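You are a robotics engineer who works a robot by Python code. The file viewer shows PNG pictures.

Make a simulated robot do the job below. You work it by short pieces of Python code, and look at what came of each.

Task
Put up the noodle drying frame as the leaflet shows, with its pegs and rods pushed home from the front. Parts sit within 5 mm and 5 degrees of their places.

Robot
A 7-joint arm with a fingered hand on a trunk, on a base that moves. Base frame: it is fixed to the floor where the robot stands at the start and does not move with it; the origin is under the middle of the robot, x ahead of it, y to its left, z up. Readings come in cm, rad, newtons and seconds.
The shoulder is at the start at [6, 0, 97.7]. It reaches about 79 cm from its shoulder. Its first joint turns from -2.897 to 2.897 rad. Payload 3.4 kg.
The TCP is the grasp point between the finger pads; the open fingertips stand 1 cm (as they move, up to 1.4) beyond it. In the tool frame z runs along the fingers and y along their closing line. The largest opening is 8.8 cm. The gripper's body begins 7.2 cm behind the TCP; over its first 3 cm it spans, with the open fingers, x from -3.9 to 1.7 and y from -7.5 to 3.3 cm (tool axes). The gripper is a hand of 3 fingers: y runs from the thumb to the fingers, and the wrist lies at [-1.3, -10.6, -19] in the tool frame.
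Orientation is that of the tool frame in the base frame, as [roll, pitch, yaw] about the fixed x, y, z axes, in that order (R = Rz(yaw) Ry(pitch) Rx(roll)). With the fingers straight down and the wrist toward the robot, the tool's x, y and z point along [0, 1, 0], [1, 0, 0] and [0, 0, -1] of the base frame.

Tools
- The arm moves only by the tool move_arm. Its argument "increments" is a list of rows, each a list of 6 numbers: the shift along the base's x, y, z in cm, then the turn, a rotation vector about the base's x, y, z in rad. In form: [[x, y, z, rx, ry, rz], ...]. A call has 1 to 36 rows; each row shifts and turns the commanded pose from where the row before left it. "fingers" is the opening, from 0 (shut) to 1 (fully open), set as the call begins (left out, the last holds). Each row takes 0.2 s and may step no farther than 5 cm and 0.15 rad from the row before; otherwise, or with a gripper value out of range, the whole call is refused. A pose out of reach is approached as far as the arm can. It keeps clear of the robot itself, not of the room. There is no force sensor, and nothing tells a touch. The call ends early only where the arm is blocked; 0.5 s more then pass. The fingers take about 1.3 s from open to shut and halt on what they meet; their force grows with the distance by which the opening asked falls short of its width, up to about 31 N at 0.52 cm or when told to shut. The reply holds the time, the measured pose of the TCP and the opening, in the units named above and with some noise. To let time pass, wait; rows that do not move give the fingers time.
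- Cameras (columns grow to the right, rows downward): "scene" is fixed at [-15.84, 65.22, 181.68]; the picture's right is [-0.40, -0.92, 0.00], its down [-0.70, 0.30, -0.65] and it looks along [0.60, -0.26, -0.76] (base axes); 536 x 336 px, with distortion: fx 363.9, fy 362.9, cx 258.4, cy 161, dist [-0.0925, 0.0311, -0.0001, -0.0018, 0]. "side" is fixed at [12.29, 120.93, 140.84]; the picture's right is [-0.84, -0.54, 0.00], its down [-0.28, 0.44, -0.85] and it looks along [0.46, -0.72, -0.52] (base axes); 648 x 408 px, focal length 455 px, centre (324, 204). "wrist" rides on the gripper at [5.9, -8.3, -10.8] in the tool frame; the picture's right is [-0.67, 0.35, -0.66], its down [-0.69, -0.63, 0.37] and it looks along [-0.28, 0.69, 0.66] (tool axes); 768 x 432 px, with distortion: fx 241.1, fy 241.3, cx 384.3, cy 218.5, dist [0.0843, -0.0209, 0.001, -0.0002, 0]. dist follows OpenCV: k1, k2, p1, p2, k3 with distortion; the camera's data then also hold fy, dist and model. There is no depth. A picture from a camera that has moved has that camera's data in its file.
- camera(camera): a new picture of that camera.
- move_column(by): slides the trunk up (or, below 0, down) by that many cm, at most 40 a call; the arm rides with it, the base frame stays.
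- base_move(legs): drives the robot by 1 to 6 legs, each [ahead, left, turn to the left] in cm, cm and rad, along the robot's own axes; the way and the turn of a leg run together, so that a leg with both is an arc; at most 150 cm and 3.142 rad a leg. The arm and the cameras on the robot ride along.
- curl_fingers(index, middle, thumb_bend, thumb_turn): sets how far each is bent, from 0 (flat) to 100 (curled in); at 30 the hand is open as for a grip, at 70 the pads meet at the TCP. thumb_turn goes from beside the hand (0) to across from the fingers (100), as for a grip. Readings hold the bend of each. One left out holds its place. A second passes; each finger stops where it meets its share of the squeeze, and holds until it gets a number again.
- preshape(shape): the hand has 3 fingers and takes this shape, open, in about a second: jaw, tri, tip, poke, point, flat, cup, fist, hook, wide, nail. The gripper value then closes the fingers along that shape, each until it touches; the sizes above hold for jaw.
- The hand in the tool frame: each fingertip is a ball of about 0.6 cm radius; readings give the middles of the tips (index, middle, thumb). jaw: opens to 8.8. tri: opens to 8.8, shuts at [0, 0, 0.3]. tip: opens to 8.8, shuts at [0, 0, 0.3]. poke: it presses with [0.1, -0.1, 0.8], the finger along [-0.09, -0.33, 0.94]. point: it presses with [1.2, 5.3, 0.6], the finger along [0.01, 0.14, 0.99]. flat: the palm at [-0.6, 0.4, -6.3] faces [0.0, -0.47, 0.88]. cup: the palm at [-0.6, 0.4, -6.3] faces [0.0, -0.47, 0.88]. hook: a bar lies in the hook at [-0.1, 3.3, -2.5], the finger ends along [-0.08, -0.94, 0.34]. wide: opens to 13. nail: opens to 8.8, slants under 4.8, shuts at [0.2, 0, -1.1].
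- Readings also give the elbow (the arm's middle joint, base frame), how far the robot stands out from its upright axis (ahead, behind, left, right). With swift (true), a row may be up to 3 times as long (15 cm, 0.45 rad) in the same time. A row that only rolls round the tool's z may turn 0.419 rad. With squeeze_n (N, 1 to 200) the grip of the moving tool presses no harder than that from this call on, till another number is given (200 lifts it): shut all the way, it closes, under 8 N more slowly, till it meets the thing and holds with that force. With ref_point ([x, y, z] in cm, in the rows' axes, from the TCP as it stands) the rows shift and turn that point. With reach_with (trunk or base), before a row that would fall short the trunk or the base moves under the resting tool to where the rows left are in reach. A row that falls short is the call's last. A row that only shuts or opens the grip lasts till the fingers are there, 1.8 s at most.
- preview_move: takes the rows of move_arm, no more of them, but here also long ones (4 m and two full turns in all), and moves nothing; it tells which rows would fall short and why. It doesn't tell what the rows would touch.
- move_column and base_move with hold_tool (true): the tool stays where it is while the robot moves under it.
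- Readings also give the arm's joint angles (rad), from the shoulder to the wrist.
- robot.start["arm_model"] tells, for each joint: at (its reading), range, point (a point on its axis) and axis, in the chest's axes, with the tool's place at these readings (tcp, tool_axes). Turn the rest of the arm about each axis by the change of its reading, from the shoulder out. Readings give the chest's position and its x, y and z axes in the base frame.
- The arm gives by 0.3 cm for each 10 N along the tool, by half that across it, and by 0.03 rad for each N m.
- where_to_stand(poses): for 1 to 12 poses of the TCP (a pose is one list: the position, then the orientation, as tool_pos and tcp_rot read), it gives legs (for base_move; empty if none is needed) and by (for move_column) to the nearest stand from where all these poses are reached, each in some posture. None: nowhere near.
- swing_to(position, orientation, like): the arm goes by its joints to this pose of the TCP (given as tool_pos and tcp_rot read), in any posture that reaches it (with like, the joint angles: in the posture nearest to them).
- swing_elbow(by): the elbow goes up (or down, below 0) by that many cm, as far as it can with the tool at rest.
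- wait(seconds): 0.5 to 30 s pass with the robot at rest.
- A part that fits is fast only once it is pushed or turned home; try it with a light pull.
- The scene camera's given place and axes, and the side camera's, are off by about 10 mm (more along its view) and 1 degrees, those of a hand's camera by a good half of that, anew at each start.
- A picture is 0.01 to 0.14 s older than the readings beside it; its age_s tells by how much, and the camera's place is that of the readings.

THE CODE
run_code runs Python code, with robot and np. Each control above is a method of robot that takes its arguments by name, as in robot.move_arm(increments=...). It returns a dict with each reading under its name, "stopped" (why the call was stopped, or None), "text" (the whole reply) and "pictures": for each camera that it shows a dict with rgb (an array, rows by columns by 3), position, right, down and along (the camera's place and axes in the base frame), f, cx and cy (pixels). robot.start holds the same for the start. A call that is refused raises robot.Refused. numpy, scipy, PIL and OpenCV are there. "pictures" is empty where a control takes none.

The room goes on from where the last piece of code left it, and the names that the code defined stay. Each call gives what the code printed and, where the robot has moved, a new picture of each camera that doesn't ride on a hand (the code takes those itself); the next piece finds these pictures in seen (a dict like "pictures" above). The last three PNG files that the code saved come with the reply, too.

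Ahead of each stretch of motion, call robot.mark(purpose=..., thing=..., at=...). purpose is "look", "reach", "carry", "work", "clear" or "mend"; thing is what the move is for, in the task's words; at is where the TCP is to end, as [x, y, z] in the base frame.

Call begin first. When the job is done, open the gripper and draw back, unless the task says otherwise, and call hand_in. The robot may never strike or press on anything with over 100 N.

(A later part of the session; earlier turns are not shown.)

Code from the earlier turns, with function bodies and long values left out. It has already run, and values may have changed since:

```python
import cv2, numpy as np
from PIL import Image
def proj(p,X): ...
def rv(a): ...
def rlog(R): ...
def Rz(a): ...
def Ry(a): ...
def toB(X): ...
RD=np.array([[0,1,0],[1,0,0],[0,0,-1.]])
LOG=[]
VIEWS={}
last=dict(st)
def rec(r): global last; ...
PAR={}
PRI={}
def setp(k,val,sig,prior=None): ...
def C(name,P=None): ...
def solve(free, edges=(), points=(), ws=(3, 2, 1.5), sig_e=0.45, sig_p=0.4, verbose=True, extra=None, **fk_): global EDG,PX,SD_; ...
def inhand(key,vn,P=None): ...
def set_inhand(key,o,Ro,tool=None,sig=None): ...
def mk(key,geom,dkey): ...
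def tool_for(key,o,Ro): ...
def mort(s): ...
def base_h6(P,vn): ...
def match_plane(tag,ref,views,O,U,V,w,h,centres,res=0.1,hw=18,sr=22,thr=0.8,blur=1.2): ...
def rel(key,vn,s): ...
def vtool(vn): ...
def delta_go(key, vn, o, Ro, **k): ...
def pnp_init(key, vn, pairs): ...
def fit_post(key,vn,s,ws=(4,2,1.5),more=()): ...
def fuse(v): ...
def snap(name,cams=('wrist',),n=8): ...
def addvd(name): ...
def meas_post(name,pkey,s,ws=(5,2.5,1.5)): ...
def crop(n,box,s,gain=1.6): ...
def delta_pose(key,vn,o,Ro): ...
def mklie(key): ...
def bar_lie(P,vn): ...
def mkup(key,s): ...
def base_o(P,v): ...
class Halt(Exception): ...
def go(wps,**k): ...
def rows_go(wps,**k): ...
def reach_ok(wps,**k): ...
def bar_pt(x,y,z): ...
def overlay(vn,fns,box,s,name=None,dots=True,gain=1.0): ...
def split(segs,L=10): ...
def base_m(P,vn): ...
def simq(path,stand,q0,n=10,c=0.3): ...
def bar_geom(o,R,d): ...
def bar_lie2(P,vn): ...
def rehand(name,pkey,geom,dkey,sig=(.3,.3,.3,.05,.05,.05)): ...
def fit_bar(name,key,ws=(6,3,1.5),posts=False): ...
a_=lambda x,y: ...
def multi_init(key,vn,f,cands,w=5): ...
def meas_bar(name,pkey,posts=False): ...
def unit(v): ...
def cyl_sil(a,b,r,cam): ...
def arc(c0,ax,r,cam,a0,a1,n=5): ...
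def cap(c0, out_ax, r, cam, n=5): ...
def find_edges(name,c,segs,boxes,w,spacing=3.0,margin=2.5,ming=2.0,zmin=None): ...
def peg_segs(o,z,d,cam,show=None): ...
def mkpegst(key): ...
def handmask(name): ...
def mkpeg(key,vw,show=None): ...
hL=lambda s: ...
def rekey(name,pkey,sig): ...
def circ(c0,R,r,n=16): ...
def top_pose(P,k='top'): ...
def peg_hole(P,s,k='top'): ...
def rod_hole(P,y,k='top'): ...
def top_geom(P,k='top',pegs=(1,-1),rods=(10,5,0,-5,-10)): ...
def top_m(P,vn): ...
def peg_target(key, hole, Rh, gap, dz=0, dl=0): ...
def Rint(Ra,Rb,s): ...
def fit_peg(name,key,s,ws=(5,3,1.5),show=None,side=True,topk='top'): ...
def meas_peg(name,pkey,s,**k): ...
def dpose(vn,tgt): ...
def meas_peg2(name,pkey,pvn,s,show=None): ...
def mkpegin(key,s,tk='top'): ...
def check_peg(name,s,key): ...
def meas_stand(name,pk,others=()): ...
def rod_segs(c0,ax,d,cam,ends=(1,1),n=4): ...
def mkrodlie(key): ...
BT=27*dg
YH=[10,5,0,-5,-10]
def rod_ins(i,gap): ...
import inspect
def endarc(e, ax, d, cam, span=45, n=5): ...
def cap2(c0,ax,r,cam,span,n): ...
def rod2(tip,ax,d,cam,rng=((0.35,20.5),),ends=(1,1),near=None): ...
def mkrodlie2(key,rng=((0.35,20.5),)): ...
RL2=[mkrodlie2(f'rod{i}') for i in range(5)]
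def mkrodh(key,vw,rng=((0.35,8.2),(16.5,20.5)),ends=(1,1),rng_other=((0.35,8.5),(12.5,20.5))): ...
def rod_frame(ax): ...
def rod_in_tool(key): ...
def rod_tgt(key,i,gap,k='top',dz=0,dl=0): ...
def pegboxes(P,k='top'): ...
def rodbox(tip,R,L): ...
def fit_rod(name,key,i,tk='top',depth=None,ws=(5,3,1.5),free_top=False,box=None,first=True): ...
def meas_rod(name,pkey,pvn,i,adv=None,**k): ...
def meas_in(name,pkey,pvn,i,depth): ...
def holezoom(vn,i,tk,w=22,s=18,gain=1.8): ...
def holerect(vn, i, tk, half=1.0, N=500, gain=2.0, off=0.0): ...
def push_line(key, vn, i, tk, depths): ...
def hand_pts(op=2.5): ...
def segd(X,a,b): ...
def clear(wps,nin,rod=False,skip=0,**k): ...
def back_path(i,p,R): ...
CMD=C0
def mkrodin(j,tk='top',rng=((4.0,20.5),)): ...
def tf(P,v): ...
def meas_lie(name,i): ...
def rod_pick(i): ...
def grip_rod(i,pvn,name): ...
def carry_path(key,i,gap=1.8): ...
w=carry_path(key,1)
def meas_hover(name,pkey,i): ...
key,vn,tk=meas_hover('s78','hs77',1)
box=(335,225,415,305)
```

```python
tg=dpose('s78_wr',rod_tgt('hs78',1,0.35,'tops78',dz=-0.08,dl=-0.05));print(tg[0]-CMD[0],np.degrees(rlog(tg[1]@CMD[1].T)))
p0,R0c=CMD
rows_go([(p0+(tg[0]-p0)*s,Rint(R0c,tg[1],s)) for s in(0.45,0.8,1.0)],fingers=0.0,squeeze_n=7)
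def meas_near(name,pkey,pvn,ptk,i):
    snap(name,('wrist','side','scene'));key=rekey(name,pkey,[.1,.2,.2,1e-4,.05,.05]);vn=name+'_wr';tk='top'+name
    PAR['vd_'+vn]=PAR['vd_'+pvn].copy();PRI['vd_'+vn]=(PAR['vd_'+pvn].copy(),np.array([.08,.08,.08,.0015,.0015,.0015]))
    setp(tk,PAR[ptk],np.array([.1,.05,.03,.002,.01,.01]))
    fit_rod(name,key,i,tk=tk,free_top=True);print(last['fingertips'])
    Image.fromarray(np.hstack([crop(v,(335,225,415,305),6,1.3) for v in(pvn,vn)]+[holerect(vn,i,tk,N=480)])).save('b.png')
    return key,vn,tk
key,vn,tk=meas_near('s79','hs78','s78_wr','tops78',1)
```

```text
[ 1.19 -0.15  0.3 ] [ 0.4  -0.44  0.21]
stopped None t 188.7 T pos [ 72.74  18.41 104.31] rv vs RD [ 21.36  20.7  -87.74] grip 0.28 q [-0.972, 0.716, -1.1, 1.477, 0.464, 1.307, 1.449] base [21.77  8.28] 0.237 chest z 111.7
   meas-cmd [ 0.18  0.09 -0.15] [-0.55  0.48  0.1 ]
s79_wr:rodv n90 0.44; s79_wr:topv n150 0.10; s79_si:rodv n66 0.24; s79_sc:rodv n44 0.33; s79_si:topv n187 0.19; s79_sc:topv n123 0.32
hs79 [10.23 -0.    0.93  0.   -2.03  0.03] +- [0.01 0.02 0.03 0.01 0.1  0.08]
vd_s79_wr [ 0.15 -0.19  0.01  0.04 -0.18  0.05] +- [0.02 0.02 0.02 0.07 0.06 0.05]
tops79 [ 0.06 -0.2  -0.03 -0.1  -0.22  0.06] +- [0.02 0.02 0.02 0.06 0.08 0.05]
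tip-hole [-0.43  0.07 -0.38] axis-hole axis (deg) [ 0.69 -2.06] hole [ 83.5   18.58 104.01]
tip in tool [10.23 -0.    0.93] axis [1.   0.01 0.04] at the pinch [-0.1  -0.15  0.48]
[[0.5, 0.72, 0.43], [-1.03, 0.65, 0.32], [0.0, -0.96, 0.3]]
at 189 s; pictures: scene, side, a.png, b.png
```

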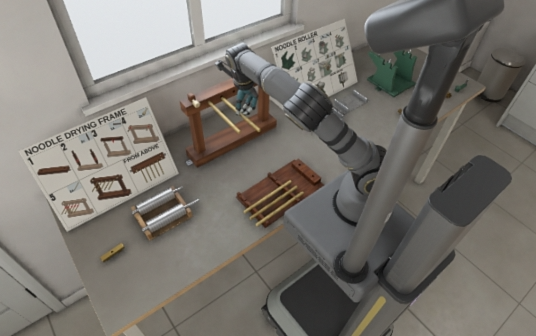

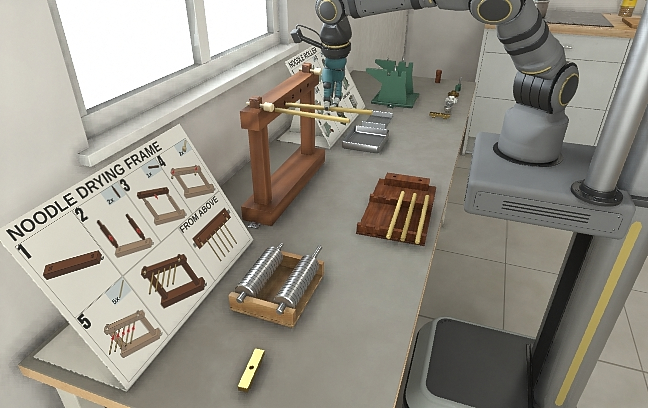

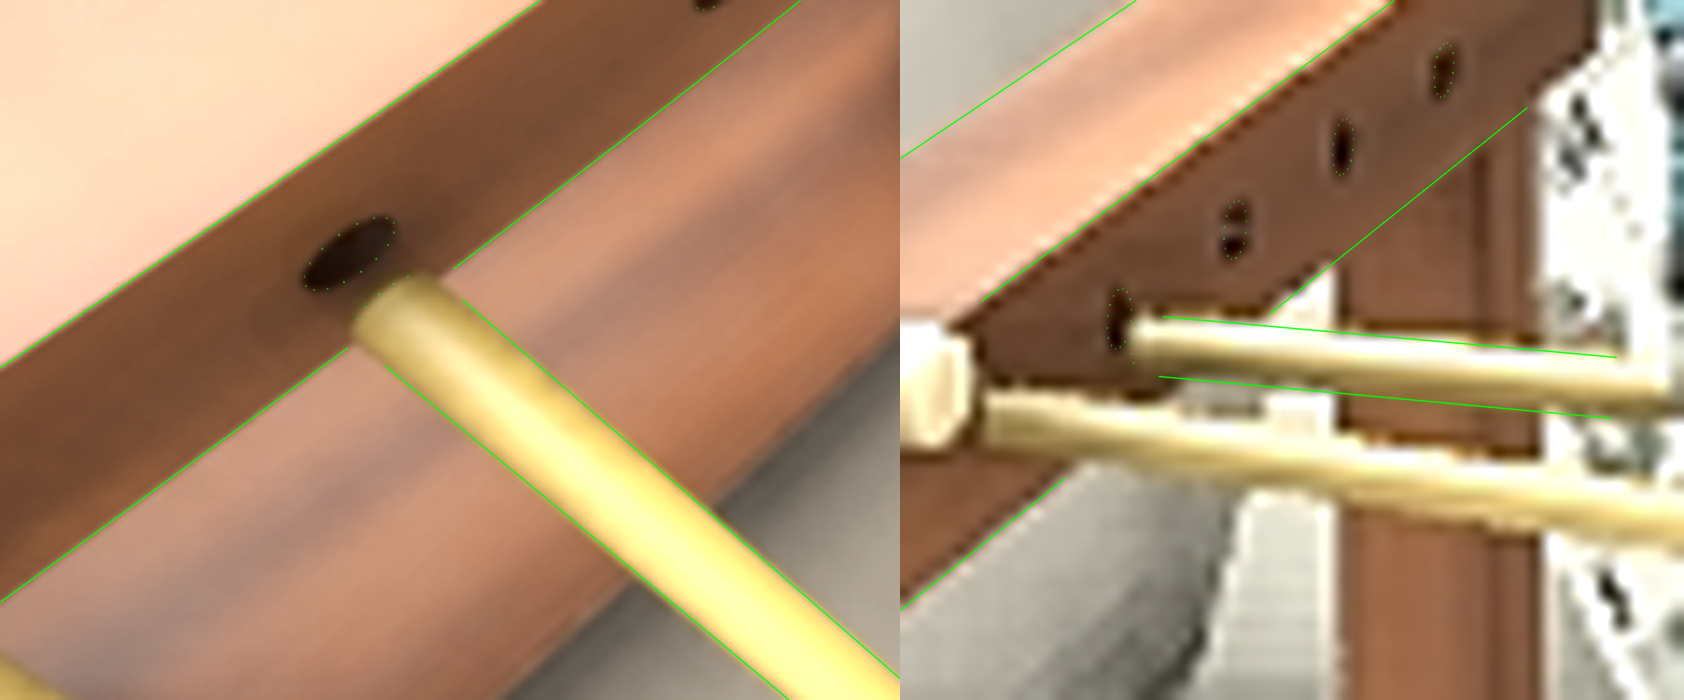

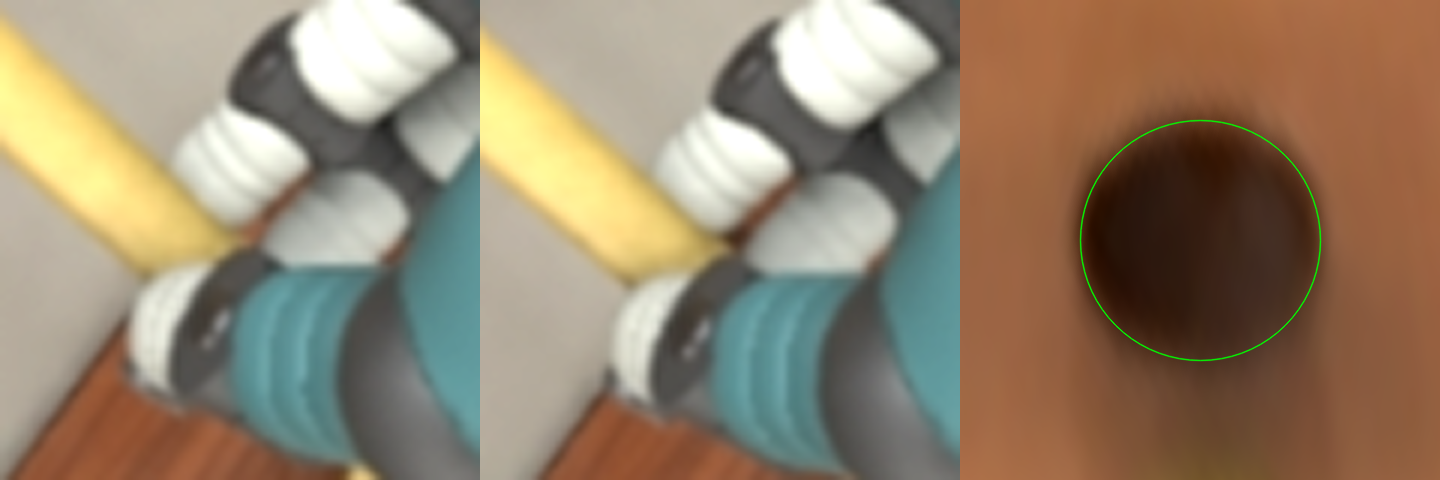

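```python
fr=mkrodh('hs79','s79_wr');fr.__name__='rodv'
A=overlay('s79_wr',[fr],(190,110,510,400),3,gain=1.2)
B=overlay('s79_si',[fr],(275,85,385,135),9,gain=1.1)
Cc=overlay('s79_sc',[fr],(205,85,275,145),7,gain=1.4)
Image.fromarray(A).save('a.png');Image.fromarray(B).save('b.png');Image.fromarray(Cc).save('c.png')
e=EDG[('s79_wr','rodv')];S=np.array(fr(PAR,'s79_wr')[0]);k=e[:,0].astype(int);X=S[k,0]+e[:,1:2]*(S[k,1]-S[k,0])
r=((proj(C('s79_wr'),X)-e[:,2:4])*e[:,4:6]).sum(1)
for kk in np.unique(k): print(kk,r[k==kk].mean().round(2),(k==kk).sum(),end=' | ')
```

```text
0 0.27 14 | 1 -0.28 14 | 2 0.64 14 | 3 -0.37 14 | 4 -0.28 13 | 5 0.36 11 | 6 0.12 1 | 7 -0.07 1 | 8 -0.05 1 | 9 -0.06 1 | 10 -0.12 1 | 11 0.05 1 | 12 -0.1 1 | 13 -0.1 1 | 14 -0.06 1 | 15 0.12 1 |
at 189 s; pictures: a.png, b.png, c.png
```

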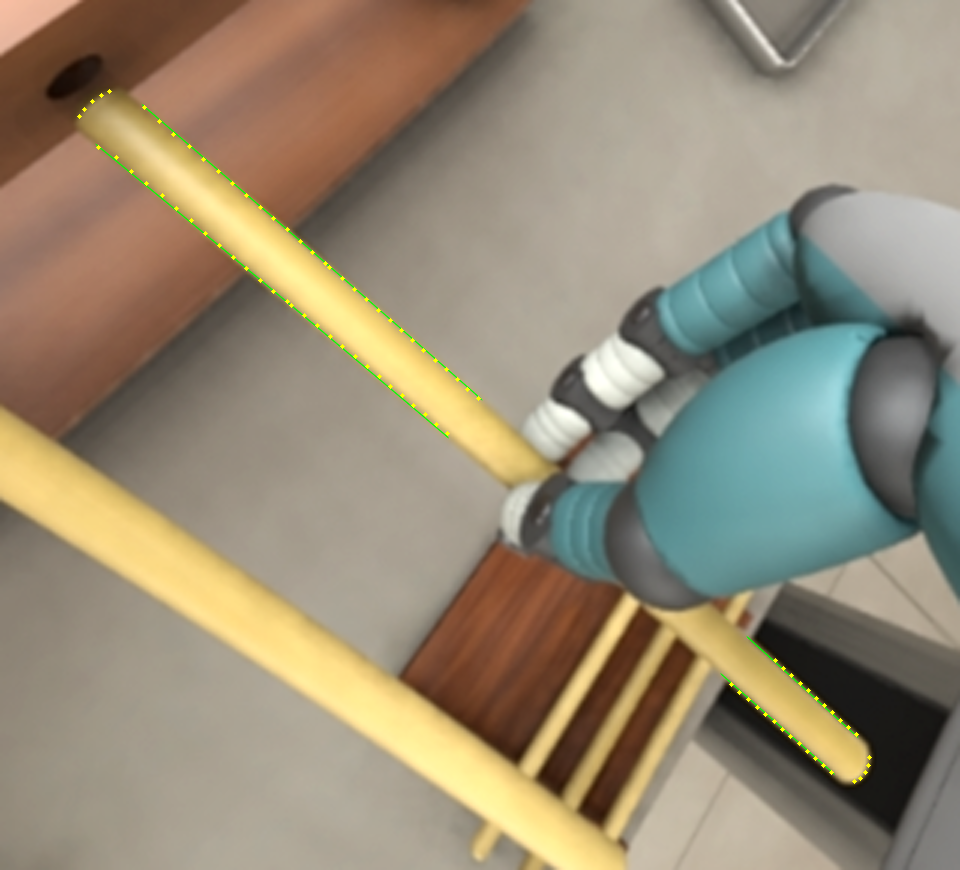

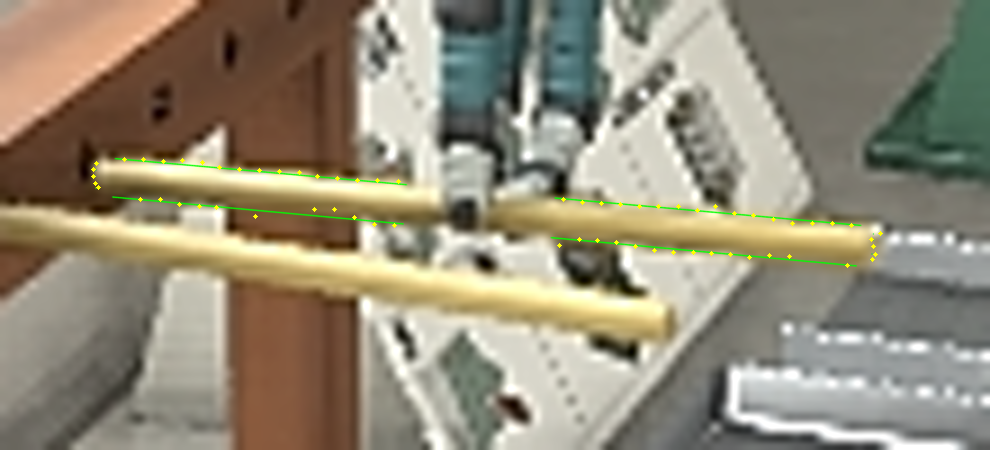

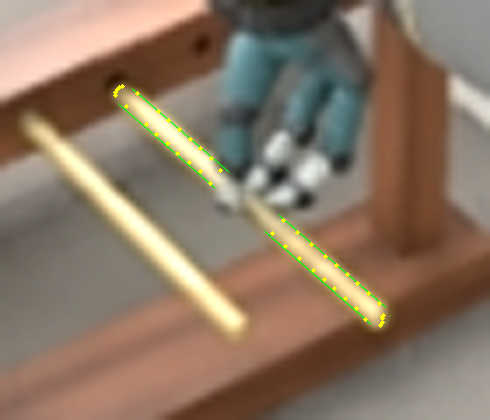

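```python
def mkrodh(key,vw,rng=((0.35,8.2),(16.5,20.5)),ends=(1,1),rng_other=((0.35,8.5),(12.5,20.5))):
    def f(P,vn):
        o,R=inhand(key,vw,P);cam=C(vn,P)['position'];d=P['d_rod2'];ax=R[:,2]
        rw=P.get('rw_'+key,np.zeros(5));s=[]
        if vn.endswith('_wr'):
            a,b=rng[0];m=(a+b)/2
            parts=[((a,m),rw[0]),((m,b),rw[1]),(rng[1],rw[2])]
        else: parts=[(g,rw[3 if vn.endswith('_si') else 4]) for g in rng_other]
        for g,dr in parts: s+=rod2(o,ax,d+[dr,0,0],cam,(g,),(0,0))
        return s+rod2(o,ax,d,cam,(),ends),[]
    f.__name__=key;return f
src=inspect.getsource(fit_rod).replace("solve([key,'vd_'+vn]+([tk] if free_top else [])","setp('rw_'+key,np.zeros(5),0.05);solve([key,'rw_'+key,'vd_'+vn]+([tk] if free_top else [])")
exec(src)
print('--- first rod, in the hole, as a check of the bias')
for nm,dep in(('s71',1.0),('s72',3.2)): fit_rod(nm,'h'+nm,0,tk='top'+nm,depth=dep,free_top=True,first=False)
print('--- second rod')
fit_rod('s78','hs78',1,tk='tops78',free_top=True,first=False)
_=fit_rod('s79','hs79',1,tk='tops79',free_top=True,first=False)
```

```text
--- first rod, in the hole, as a check of the bias
s71_wr:rodv n87 0.15; s71_wr:topv n193 0.13; s71_si:rodv n65 0.21; s71_sc:rodv n35 0.28; s71_si:topv n136 0.12; s71_sc:topv n117 0.47
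hs71 [10.17 -0.22  0.18 -0.   -0.94  0.73] +- [0.03 0.02 0.03 0.01 0.11 0.08]
rw_hs71 [-0.   -0.02 -0.   -0.01 -0.05] +- [0.   0.01 0.01 0.01 0.02]
vd_s71_wr [ 0.21 -0.13 -0.11 -0.14 -0.45  0.03] +- [0.02 0.03 0.02 0.05 0.05 0.05]
tops71 [ 0.14 -0.13 -0.03 -0.03 -0.54  0.04] +- [0.02 0.03 0.02 0.05 0.08 0.05]
tip-hole [ 1.03 -0.04  0.01] axis-hole axis (deg) [-0.65 -1.2 ] hole [ 83.56  23.66 104.  ]
tip in tool [10.17 -0.22  0.18] axis [ 1.   -0.01  0.02] at the pinch [-0.1  -0.17 -0.03]
s72_wr:rodv n85 0.15; s72_wr:topv n220 0.26; s72_si:rodv n53 0.20; s72_sc:rodv n31 0.16; s72_si:topv n104 0.13; s72_sc:topv n103 0.54
hs72 [10.2  -0.32 -0.08  0.    1.53 -0.62] +- [0.04 0.03 0.04 0.01 0.14 0.1 ]
rw_hs72 [-0.01 -0.03 -0.01  0.02 -0.04] +- [0.   0.01 0.01 0.01 0.03]
vd_s72_wr [ 0.14 -0.16 -0.11 -0.11 -0.44  0.01] +- [0.02 0.03 0.02 0.05 0.05 0.05]
tops72 [ 0.13 -0.14 -0.02 -0.13 -0.54 -0.08] +- [0.02 0.03 0.02 0.05 0.08 0.05]
tip-hole [ 3.24 -0.07 -0.  ] axis-hole axis (deg) [-0.76  0.31] hole [ 83.56  23.65 103.99]
tip in tool [10.2  -0.32 -0.08] axis [ 1.   -0.02 -0.01] at the pinch [-0.1  -0.16 -0.03]
--- second rod
s78_wr:rodv n90 0.17; s78_wr:topv n119 0.13; s78_si:rodv n68 0.17; s78_sc:rodv n48 0.22; s78_si:topv n195 0.17; s78_sc:topv n133 0.34
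hs78 [10.3   0.    0.53  0.   -0.47  0.69] +- [0.01 0.02 0.03 0.01 0.12 0.09]
rw_hs78 [-0.01 -0.03  0.02 -0.   -0.05] +- [0.   0.01 0.01 0.01 0.02]
vd_s78_wr [ 0.11 -0.13 -0.03  0.05 -0.14  0.07] +- [0.02 0.03 0.02 0.09 0.08 0.06]
tops78 [ 0.08 -0.19 -0.03 -0.08 -0.25  0.07] +- [0.02 0.03 0.02 0.06 0.08 0.06]
tip-hole [-1.55  0.06 -0.41] axis-hole axis (deg) [-0.19 -0.25] hole [ 83.51  18.59 104.01]
tip in tool [10.3   0.    0.53] axis [1.   0.01 0.01] at the pinch [-0.1  -0.11  0.47]
s79_wr:rodv n91 0.13; s79_wr:topv n150 0.11; s79_si:rodv n66 0.22; s79_sc:rodv n44 0.20; s79_si:topv n187 0.19; s79_sc:topv n122 0.28
hs79 [10.21 -0.02  0.9   0.   -1.92 -0.05] +- [0.01 0.02 0.03 0.01 0.1  0.08]
rw_hs79 [-0.02 -0.03  0.02  0.01 -0.05] +- [0.   0.01 0.01 0.01 0.02]
vd_s79_wr [ 0.16 -0.19 -0.    0.04 -0.18  0.05] +- [0.02 0.02 0.02 0.07 0.06 0.05]
tops79 [ 0.07 -0.2  -0.03 -0.1  -0.21  0.06] +- [0.02 0.02 0.02 0.06 0.08 0.05]
tip-hole [-0.44  0.07 -0.35] axis-hole axis (deg) [ 0.71 -1.93] hole [ 83.5   18.58 104.01]
tip in tool [10.21 -0.02  0.9 ] axis [1.   0.01 0.04] at the pinch [-0.1  -0.15  0.47]
at 189 s; pictures: a.png
```

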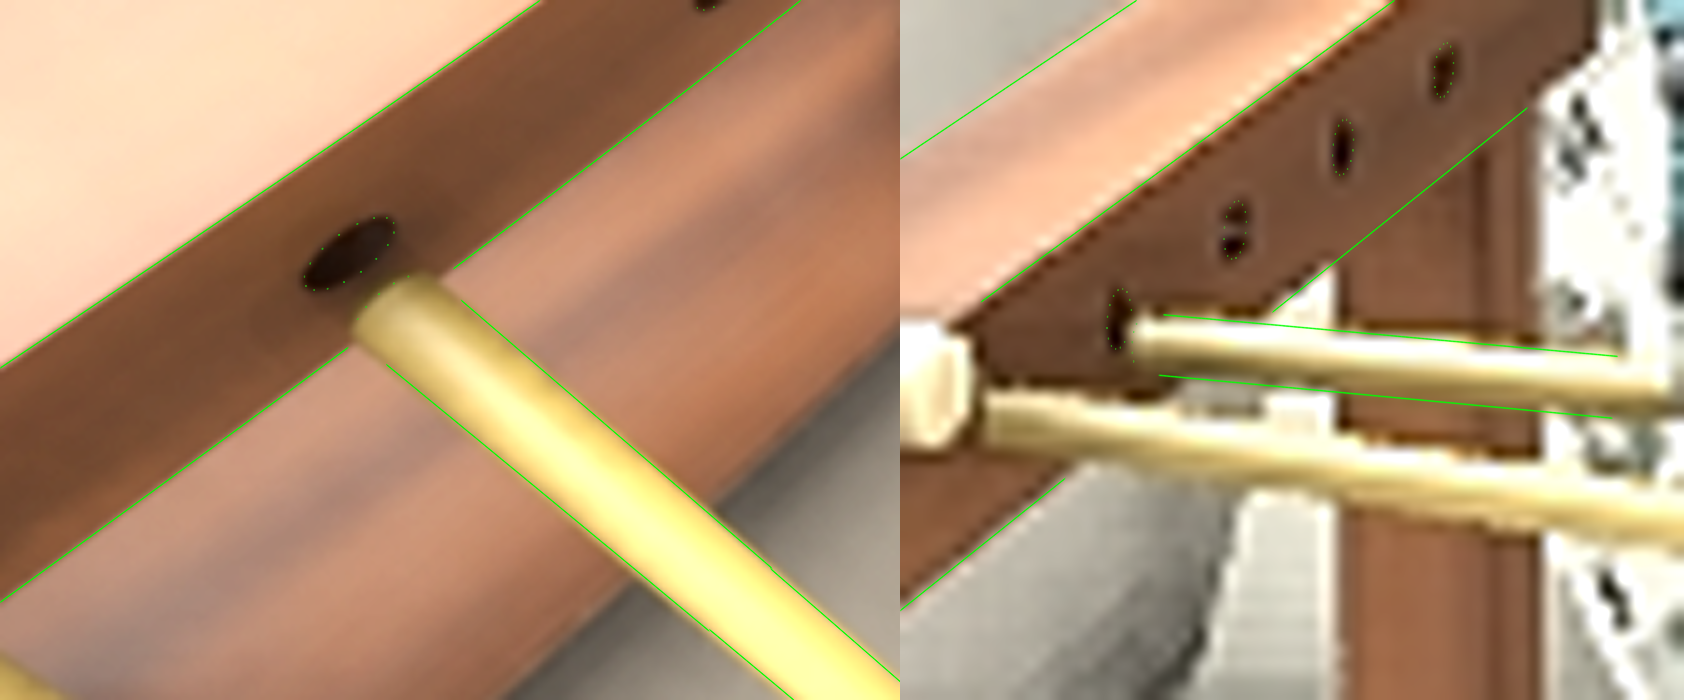

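```python
def align(key,vn,i,tk,gap,dl=-0.03,dz=0.0):
    # turn the hand by the least that lays the rod on the hole's axis
    o,R=inhand(key,vn);h,Rh=rod_hole(PAR,YH[i],tk);v=Rh[:,0];p,Rt=vtool(vn)
    cr=np.cross(R[:,2],v);D=rv(cr);R1=D@Rt
    return dpose(vn,(h-v*gap+[0,dl,dz]-R1@PAR[key][:3],R1))
tg=align('hs79','s79_wr',1,'tops79',0.2);print(tg[0]-CMD[0],np.degrees(rlog(tg[1]@CMD[1].T)))
p0,R0c=CMD
rows_go([(p0+(tg[0]-p0)*s,Rint(R0c,tg[1],s)) for s in(0.6,1.0)])
key,vn,tk=meas_near('s80','hs79','s79_wr','tops79',1)
```

```text
[0.22 0.03 0.  ] [ 0.01 -1.93 -0.71]
stopped None t 189.5 T pos [ 72.94  18.41 104.2 ] rv vs RD [ 23.38  19.12 -87.84] grip 0.28 q [-0.997, 0.702, -1.112, 1.51, 0.468, 1.26, 1.463] base [21.77  8.28] 0.237 chest z 111.7
   meas-cmd [ 0.16  0.07 -0.26] [-0.27  0.23  0.12]
s80_wr:rodv n90 0.18; s80_wr:topv n149 0.13; s80_si:rodv n66 0.20; s80_sc:rodv n46 0.17; s80_si:topv n177 0.18; s80_sc:topv n112 0.37
hs80 [10.25 -0.26  0.74  0.    0.98 -1.31] +- [0.01 0.02 0.03 0.01 0.11 0.08]
rw_hs80 [-0.01 -0.02  0.02  0.   -0.05] +- [0.   0.01 0.01 0.01 0.02]
vd_s80_wr [ 0.2  -0.2   0.01 -0.01 -0.15  0.04] +- [0.02 0.02 0.02 0.07 0.06 0.05]
tops80 [ 0.08 -0.21 -0.03 -0.09 -0.33  0.05] +- [0.02 0.02 0.02 0.05 0.08 0.05]
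tip-hole [-0.19  0.2   0.19] axis-hole axis (deg) [0.84 1.52] hole [ 83.51  18.57 104.  ]
tip in tool [10.25 -0.26  0.74] axis [ 1.   -0.01  0.02] at the pinch [-0.1  -0.15  0.48]
[[0.49, 0.7, 0.31], [-1.03, 0.65, 0.32], [-0.1, -0.97, 0.32]]
at 189 s; pictures: scene, side, a.png, b.png
```

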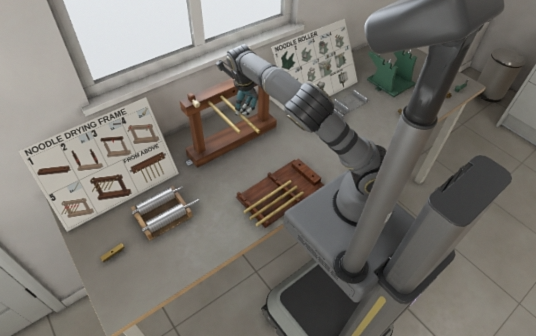

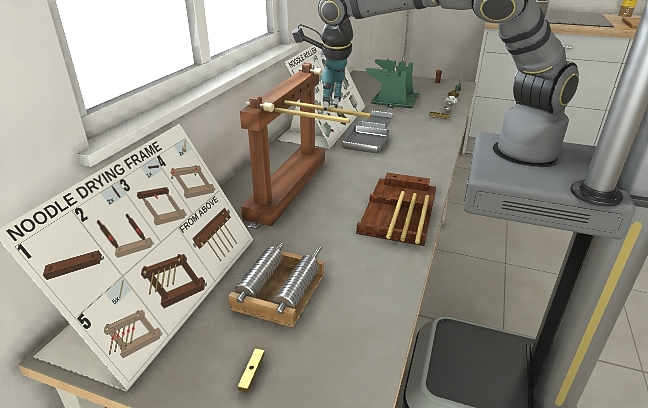

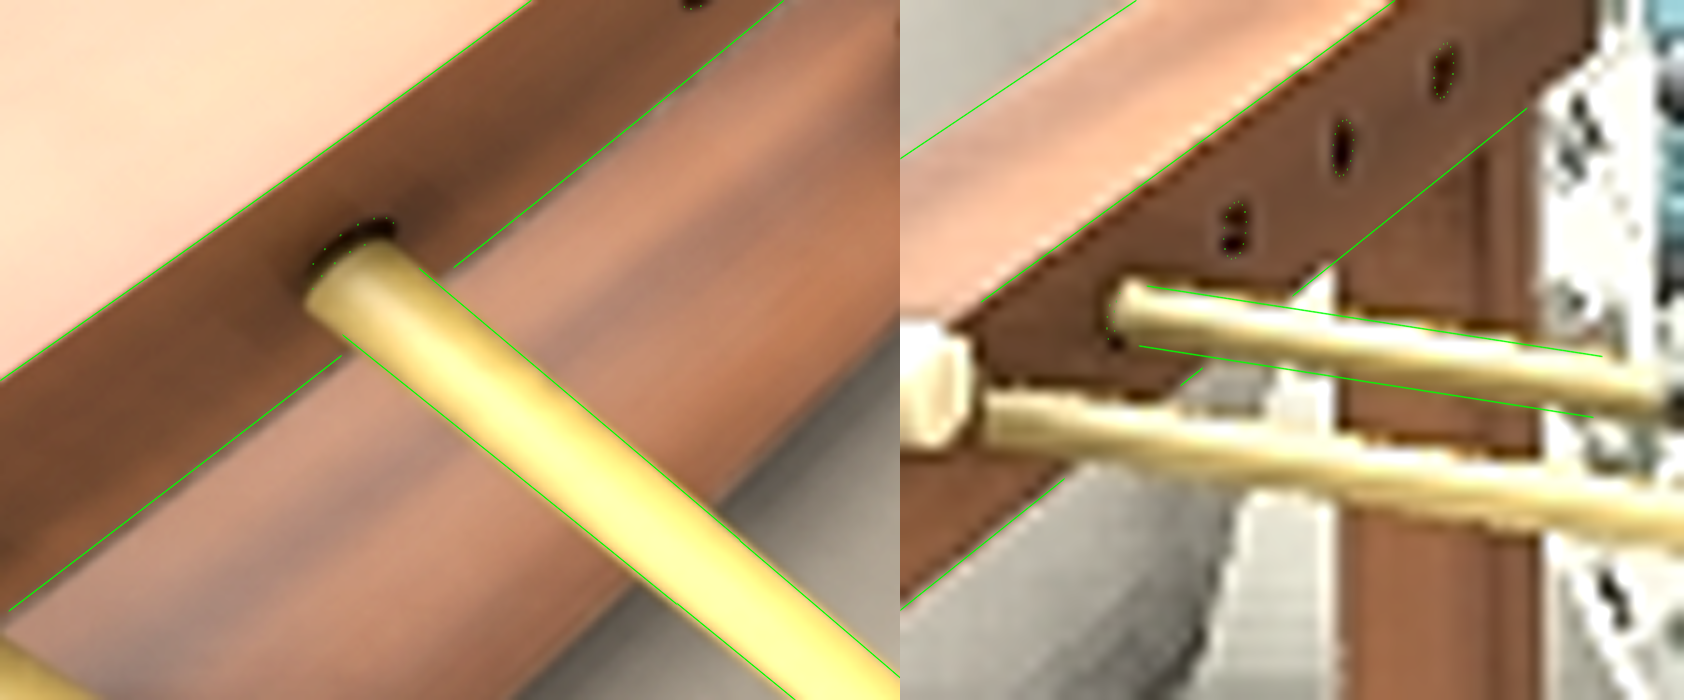

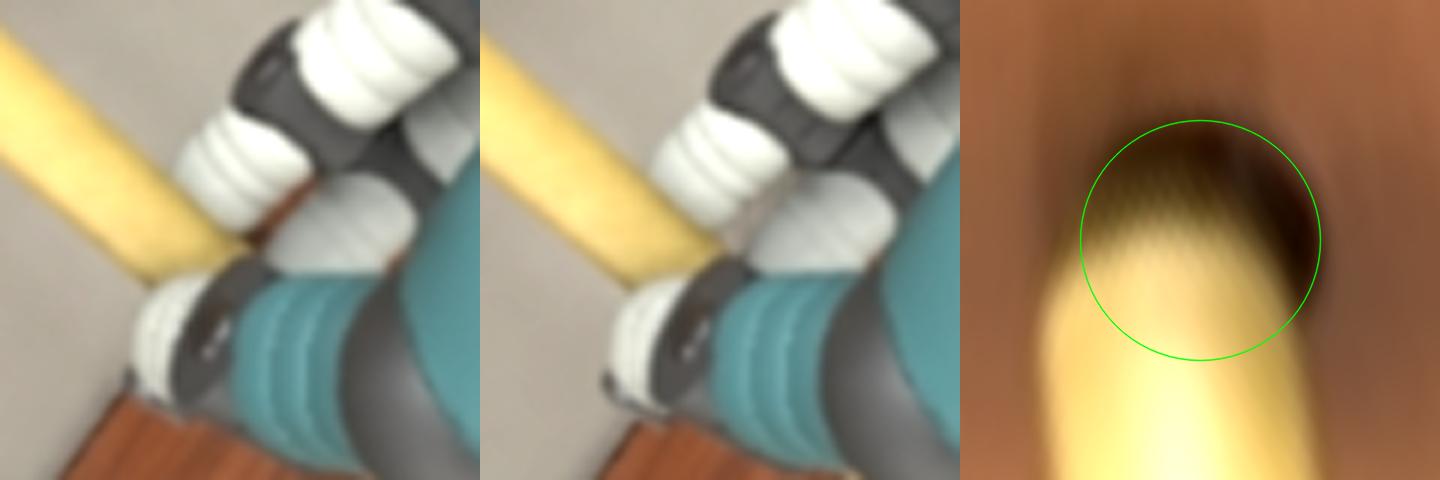

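```python
rec(robot.wait(seconds=0.6))
key,vn,tk=meas_near('s81','hs80','s80_wr','tops80',1)
```

```text
s81_wr:rodv n90 0.17; s81_wr:topv n153 0.11; s81_si:rodv n68 0.20; s81_sc:rodv n48 0.15; s81_si:topv n177 0.17; s81_sc:topv n107 0.34
hs81 [10.24 -0.27  0.73  0.    0.05 -0.04] +- [0.01 0.02 0.03 0.01 0.11 0.08]
rw_hs81 [-0.01 -0.02  0.02  0.   -0.05] +- [0.   0.01 0.01 0.01 0.02]
vd_s81_wr [ 0.22 -0.2   0.   -0.03 -0.12  0.02] +- [0.02 0.02 0.02 0.07 0.06 0.05]
tops81 [ 0.08 -0.22 -0.04 -0.1  -0.31  0.02] +- [0.02 0.02 0.02 0.05 0.08 0.05]
tip-hole [-0.2   0.21  0.22] axis-hole axis (deg) [0.82 1.63] hole [ 83.52  18.56 103.99]
tip in tool [10.24 -0.27  0.73] axis [ 1.   -0.01  0.02] at the pinch [-0.1  -0.16  0.48]
[[0.49, 0.7, 0.31], [-1.03, 0.65, 0.32], [-0.1, -0.97, 0.32]]
at 190 s; pictures: scene, side, a.png, b.png
```

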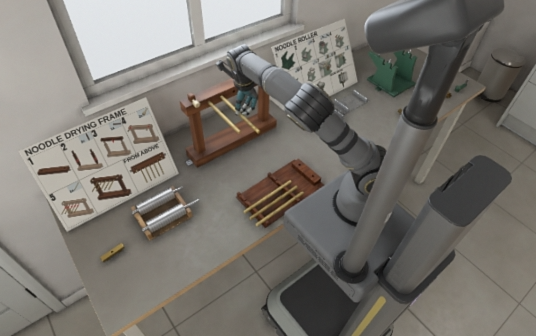

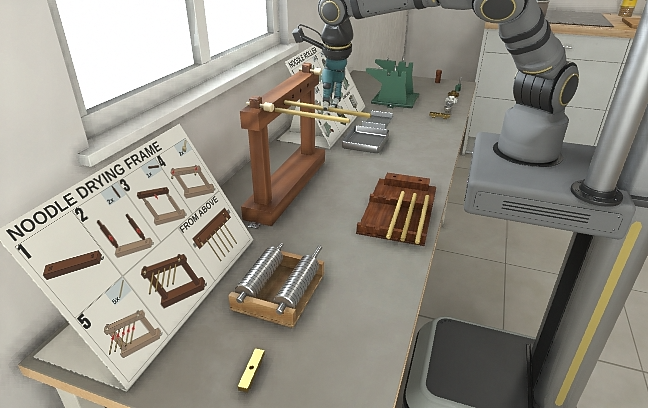

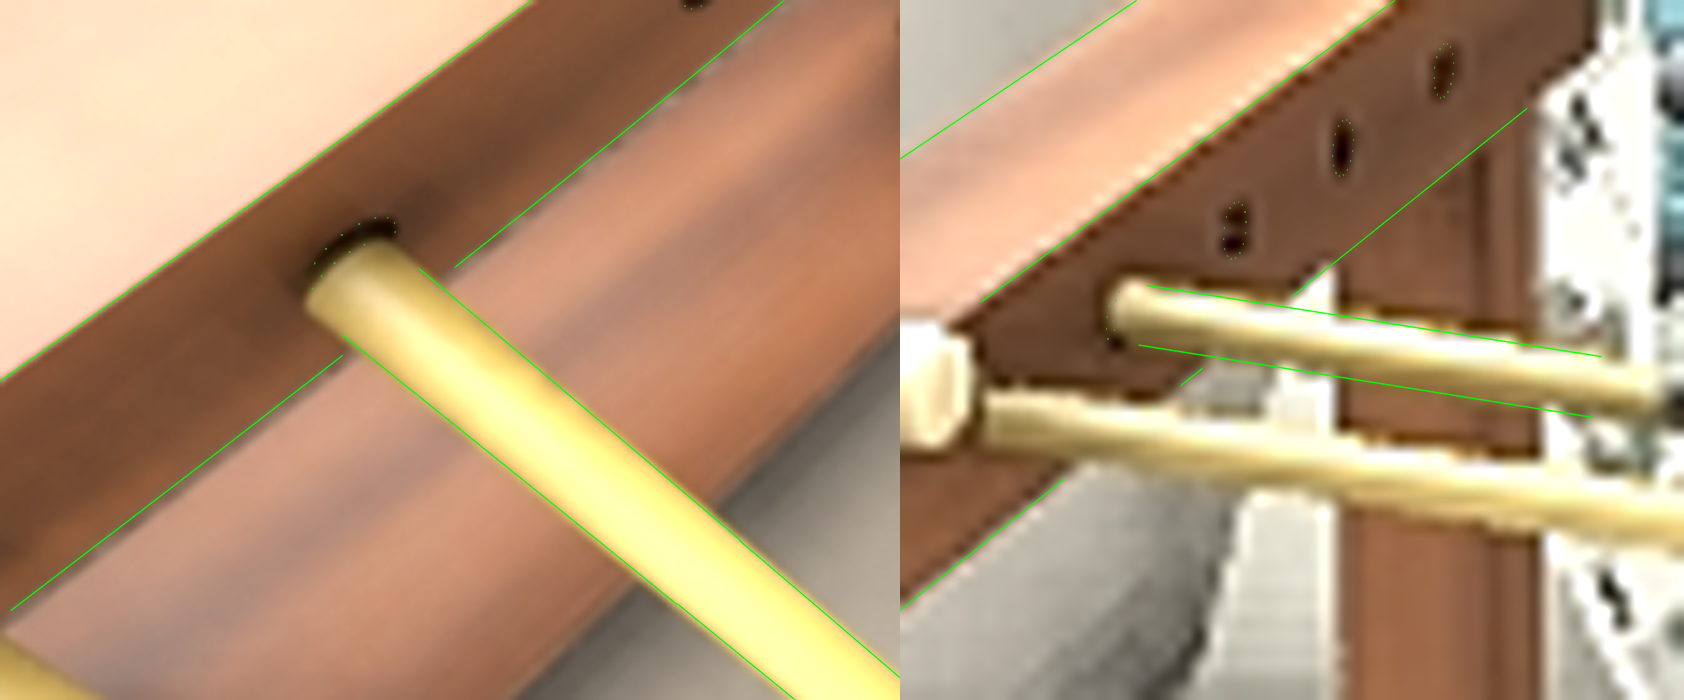

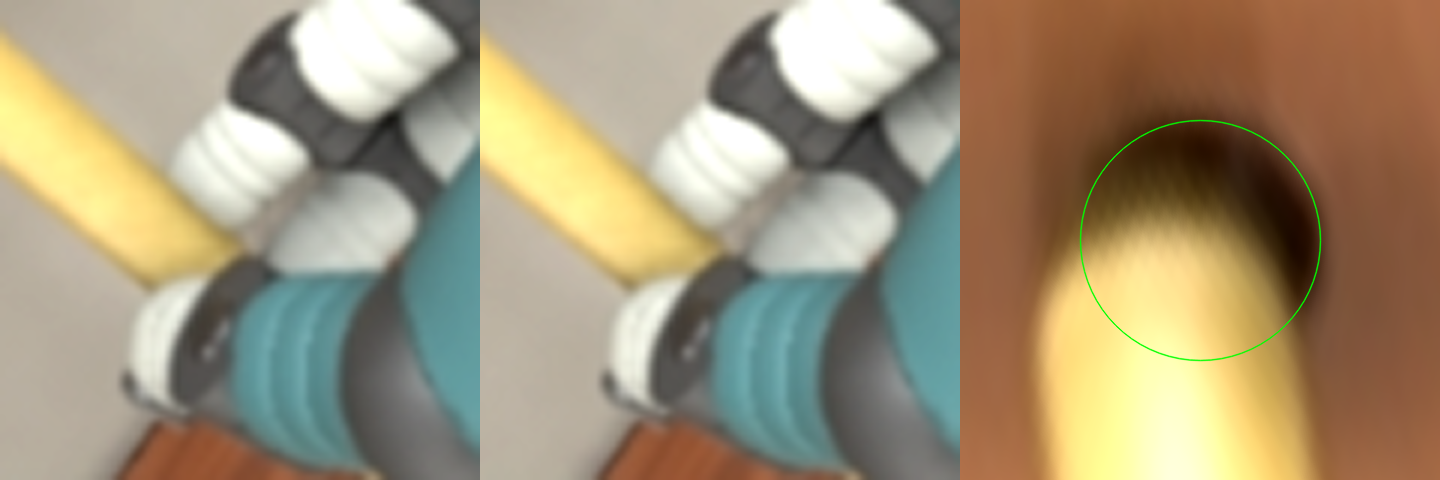

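```python
tg=align('hs81','s81_wr',1,'tops81',0.08,dz=-0.05);print(tg[0]-CMD[0],np.degrees(rlog(tg[1]@CMD[1].T)))
p0,R0c=CMD
rows_go([(p0+(tg[0]-p0)*s,Rint(R0c,tg[1],s)) for s in(0.6,1.0)])
key,vn,tk=meas_near('s82','hs81','s81_wr','tops81',1)
```

```text
[ 0.11 -0.1   0.02] [ 0.    1.63 -0.82]
stopped None t 190.8 T pos [ 72.9   18.31 104.4 ] rv vs RD [ 22.18  20.17 -89.05] grip 0.28 q [-0.965, 0.721, -1.1, 1.468, 0.473, 1.307, 1.471] base [21.77  8.28] 0.237 chest z 111.7
   meas-cmd [ 0.01  0.06 -0.08] [-0.42  0.27  0.14]
s82_wr:rodv n90 0.15; s82_wr:topv n148 0.07; s82_si:rodv n64 0.23; s82_sc:rodv n48 0.18; s82_si:topv n176 0.17; s82_sc:topv n111 0.36
hs82 [10.24 -0.27  0.74 -0.   -0.03 -0.  ] +- [0.01 0.02 0.03 0.01 0.11 0.08]
rw_hs82 [-0.01 -0.02  0.02  0.01 -0.06] +- [0.   0.01 0.01 0.01 0.02]
vd_s82_wr [ 0.3  -0.12 -0.04 -0.02 -0.14 -0.01] +- [0.02 0.02 0.02 0.07 0.06 0.05]
tops82 [ 0.08 -0.23 -0.05 -0.11 -0.18  0.03] +- [0.02 0.02 0.02 0.05 0.08 0.05]
tip-hole [-0.07 -0.04  0.  ] axis-hole axis (deg) [-0.07  0.07] hole [ 83.52  18.56 103.99]
tip in tool [10.24 -0.27  0.74] axis [ 1.   -0.01  0.02] at the pinch [-0.1  -0.15  0.49]
[[0.49, 0.7, 0.31], [-1.03, 0.65, 0.32], [-0.1, -0.97, 0.32]]
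at 191 s; pictures: scene, side, a.png, b.png
```

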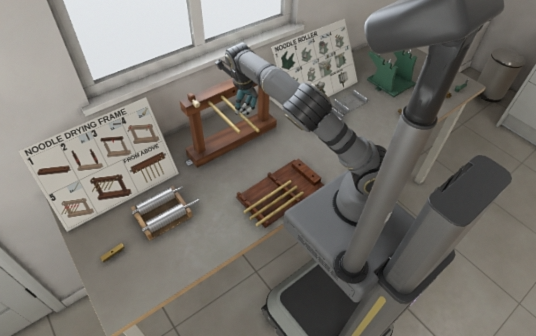

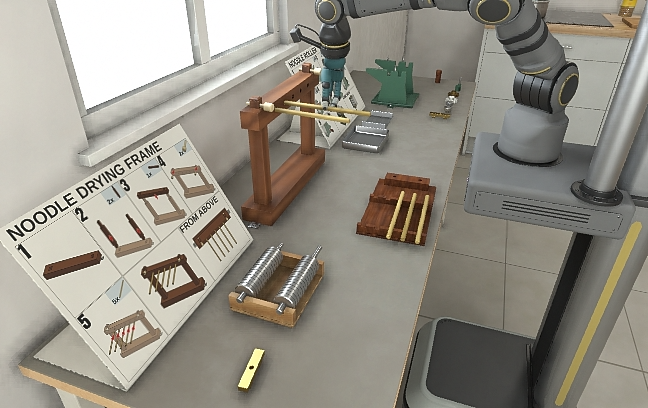

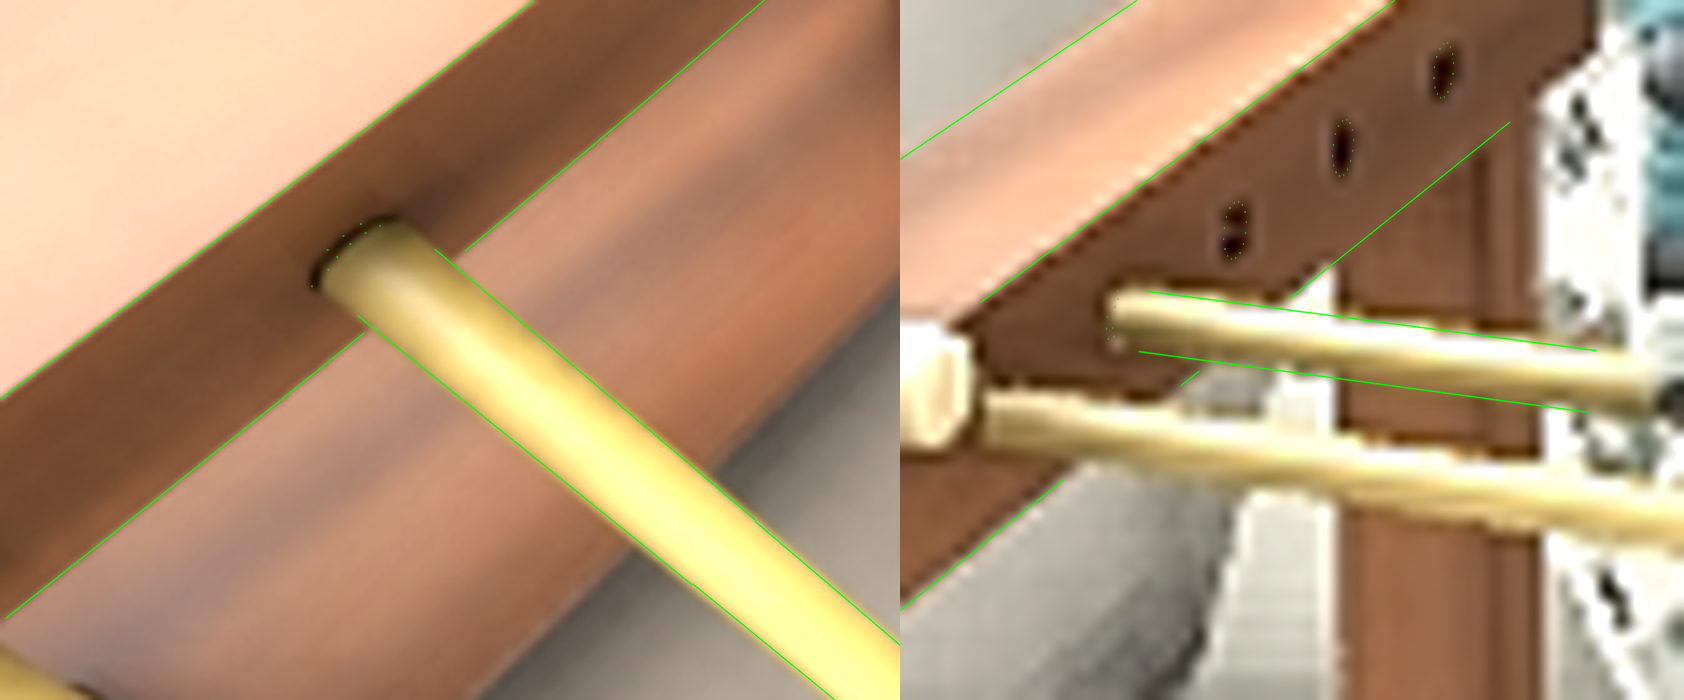

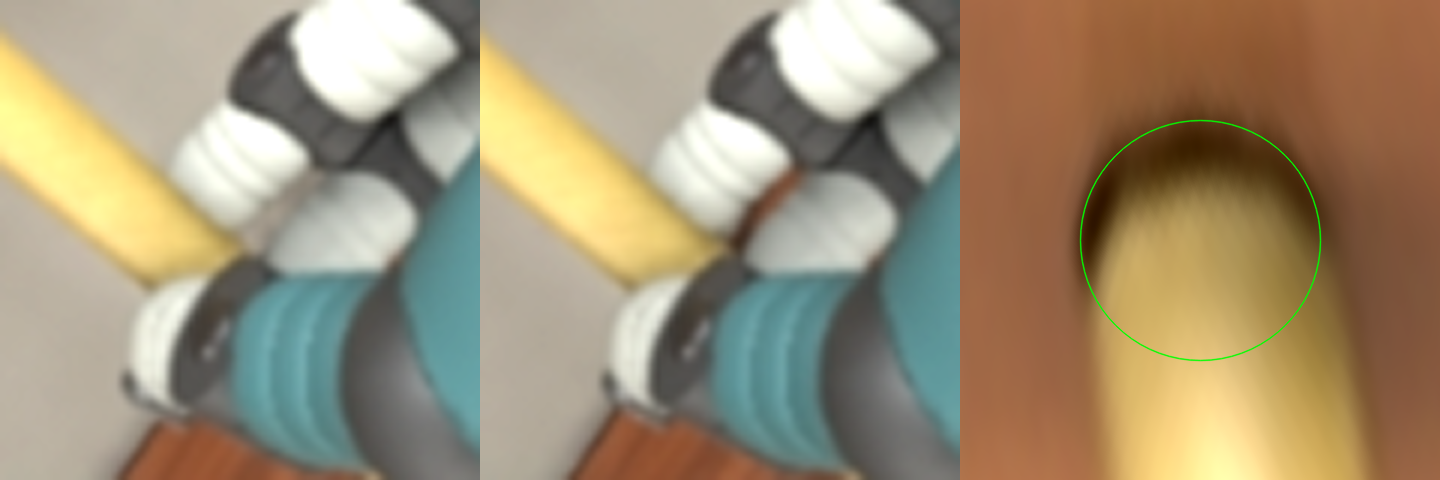

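```python
robot.mark(purpose='work',thing='second rod',at=toB(CMD[0]+[4.2,0,0]).tolist())
p=CMD[0]
rows_go([(p+[d,0.02,0.01],None) for d in(0.15,0.35,0.65,1.0,1.3)])
def meas_in(name,pkey,pvn,ptk,i,depth):
    snap(name,('wrist','side','scene'));key=rekey(name,pkey,[.3,.15,.15,1e-4,.05,.05]);vn=name+'_wr';tk='top'+name
    PAR['vd_'+vn]=PAR['vd_'+pvn].copy();PRI['vd_'+vn]=(PAR['vd_'+pvn].copy(),np.array([.06,.06,.06,.001,.001,.001]))
    setp(tk,PAR[ptk],np.array([.6,.06,.04,.002,.03,.03]))
    def tf(P,v):
        a,b=top_geom(P,tk,pegs=(),rods=YH[i+1:]);p,Rt=VIEWS[vn]['tool']
        return a,b+pegboxes(P,tk)+[(p+Rt@[-0.3,-1,-5],Rt,np.array([2.2,5.5,5.8]))]+[(rod_hole(P,YH[j],tk)[0]-[9,0,0],np.eye(3),np.array([9,.65,.75])) for j in range(i+1)]
    solve([tk],edges=[(name+'_si',tf),(name+'_sc',tf)],ws=(4,2,1.5),verbose=False)
    fit_rod(name,key,i,tk=tk,depth=depth,free_top=True,first=False)
    print('hole moved',rod_hole(PAR,YH[i],tk)[0]-rod_hole(PAR,YH[i],ptk)[0],last['fingertips'])
    return key,vn,tk
key,vn,tk=meas_in('s83','hs82','s82_wr','tops82',1,1.2)
```

```text
stopped None t 192.1 T pos [ 74.2   18.37 104.39] rv vs RD [ 22.37  20.25 -89.07] grip 0.28 q [-0.911, 0.757, -1.075, 1.395, 0.49, 1.335, 1.47] base [21.77  8.28] 0.237 chest z 111.7
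   meas-cmd [ 0.01  0.1  -0.1 ] [-0.25  0.21  0.08]
s83_wr:rodv n85 0.14; s83_wr:topv n177 0.11; s83_si:rodv n54 0.19; s83_sc:rodv n35 0.16; s83_si:topv n156 0.17; s83_sc:topv n95 0.28
hs83 [10.28 -0.27  0.77 -0.   -0.28  0.08] +- [0.03 0.02 0.03 0.01 0.12 0.09]
rw_hs83 [-0.01 -0.03  0.01  0.01 -0.06] +- [0.   0.01 0.01 0.02 0.02]
vd_s83_wr [ 0.25 -0.1  -0.1  -0.03 -0.14  0.01] +- [0.02 0.03 0.02 0.05 0.05 0.04]
tops83 [ 0.09 -0.21 -0.05 -0.07 -0.3   0.05] +- [0.02 0.03 0.02 0.05 0.08 0.05]
tip-hole [1.19 0.01 0.02] axis-hole axis (deg) [-0.01 -0.32] hole [ 83.52  18.57 103.99]
tip in tool [10.28 -0.27  0.77] axis [ 1.   -0.01  0.03] at the pinch [-0.1  -0.17  0.46]
hole moved [ 0.01  0.01 -0.01] [[0.49, 0.7, 0.31], [-1.03, 0.65, 0.32], [-0.1, -0.97, 0.32]]
at 192 s; pictures: scene, side, a.png
```

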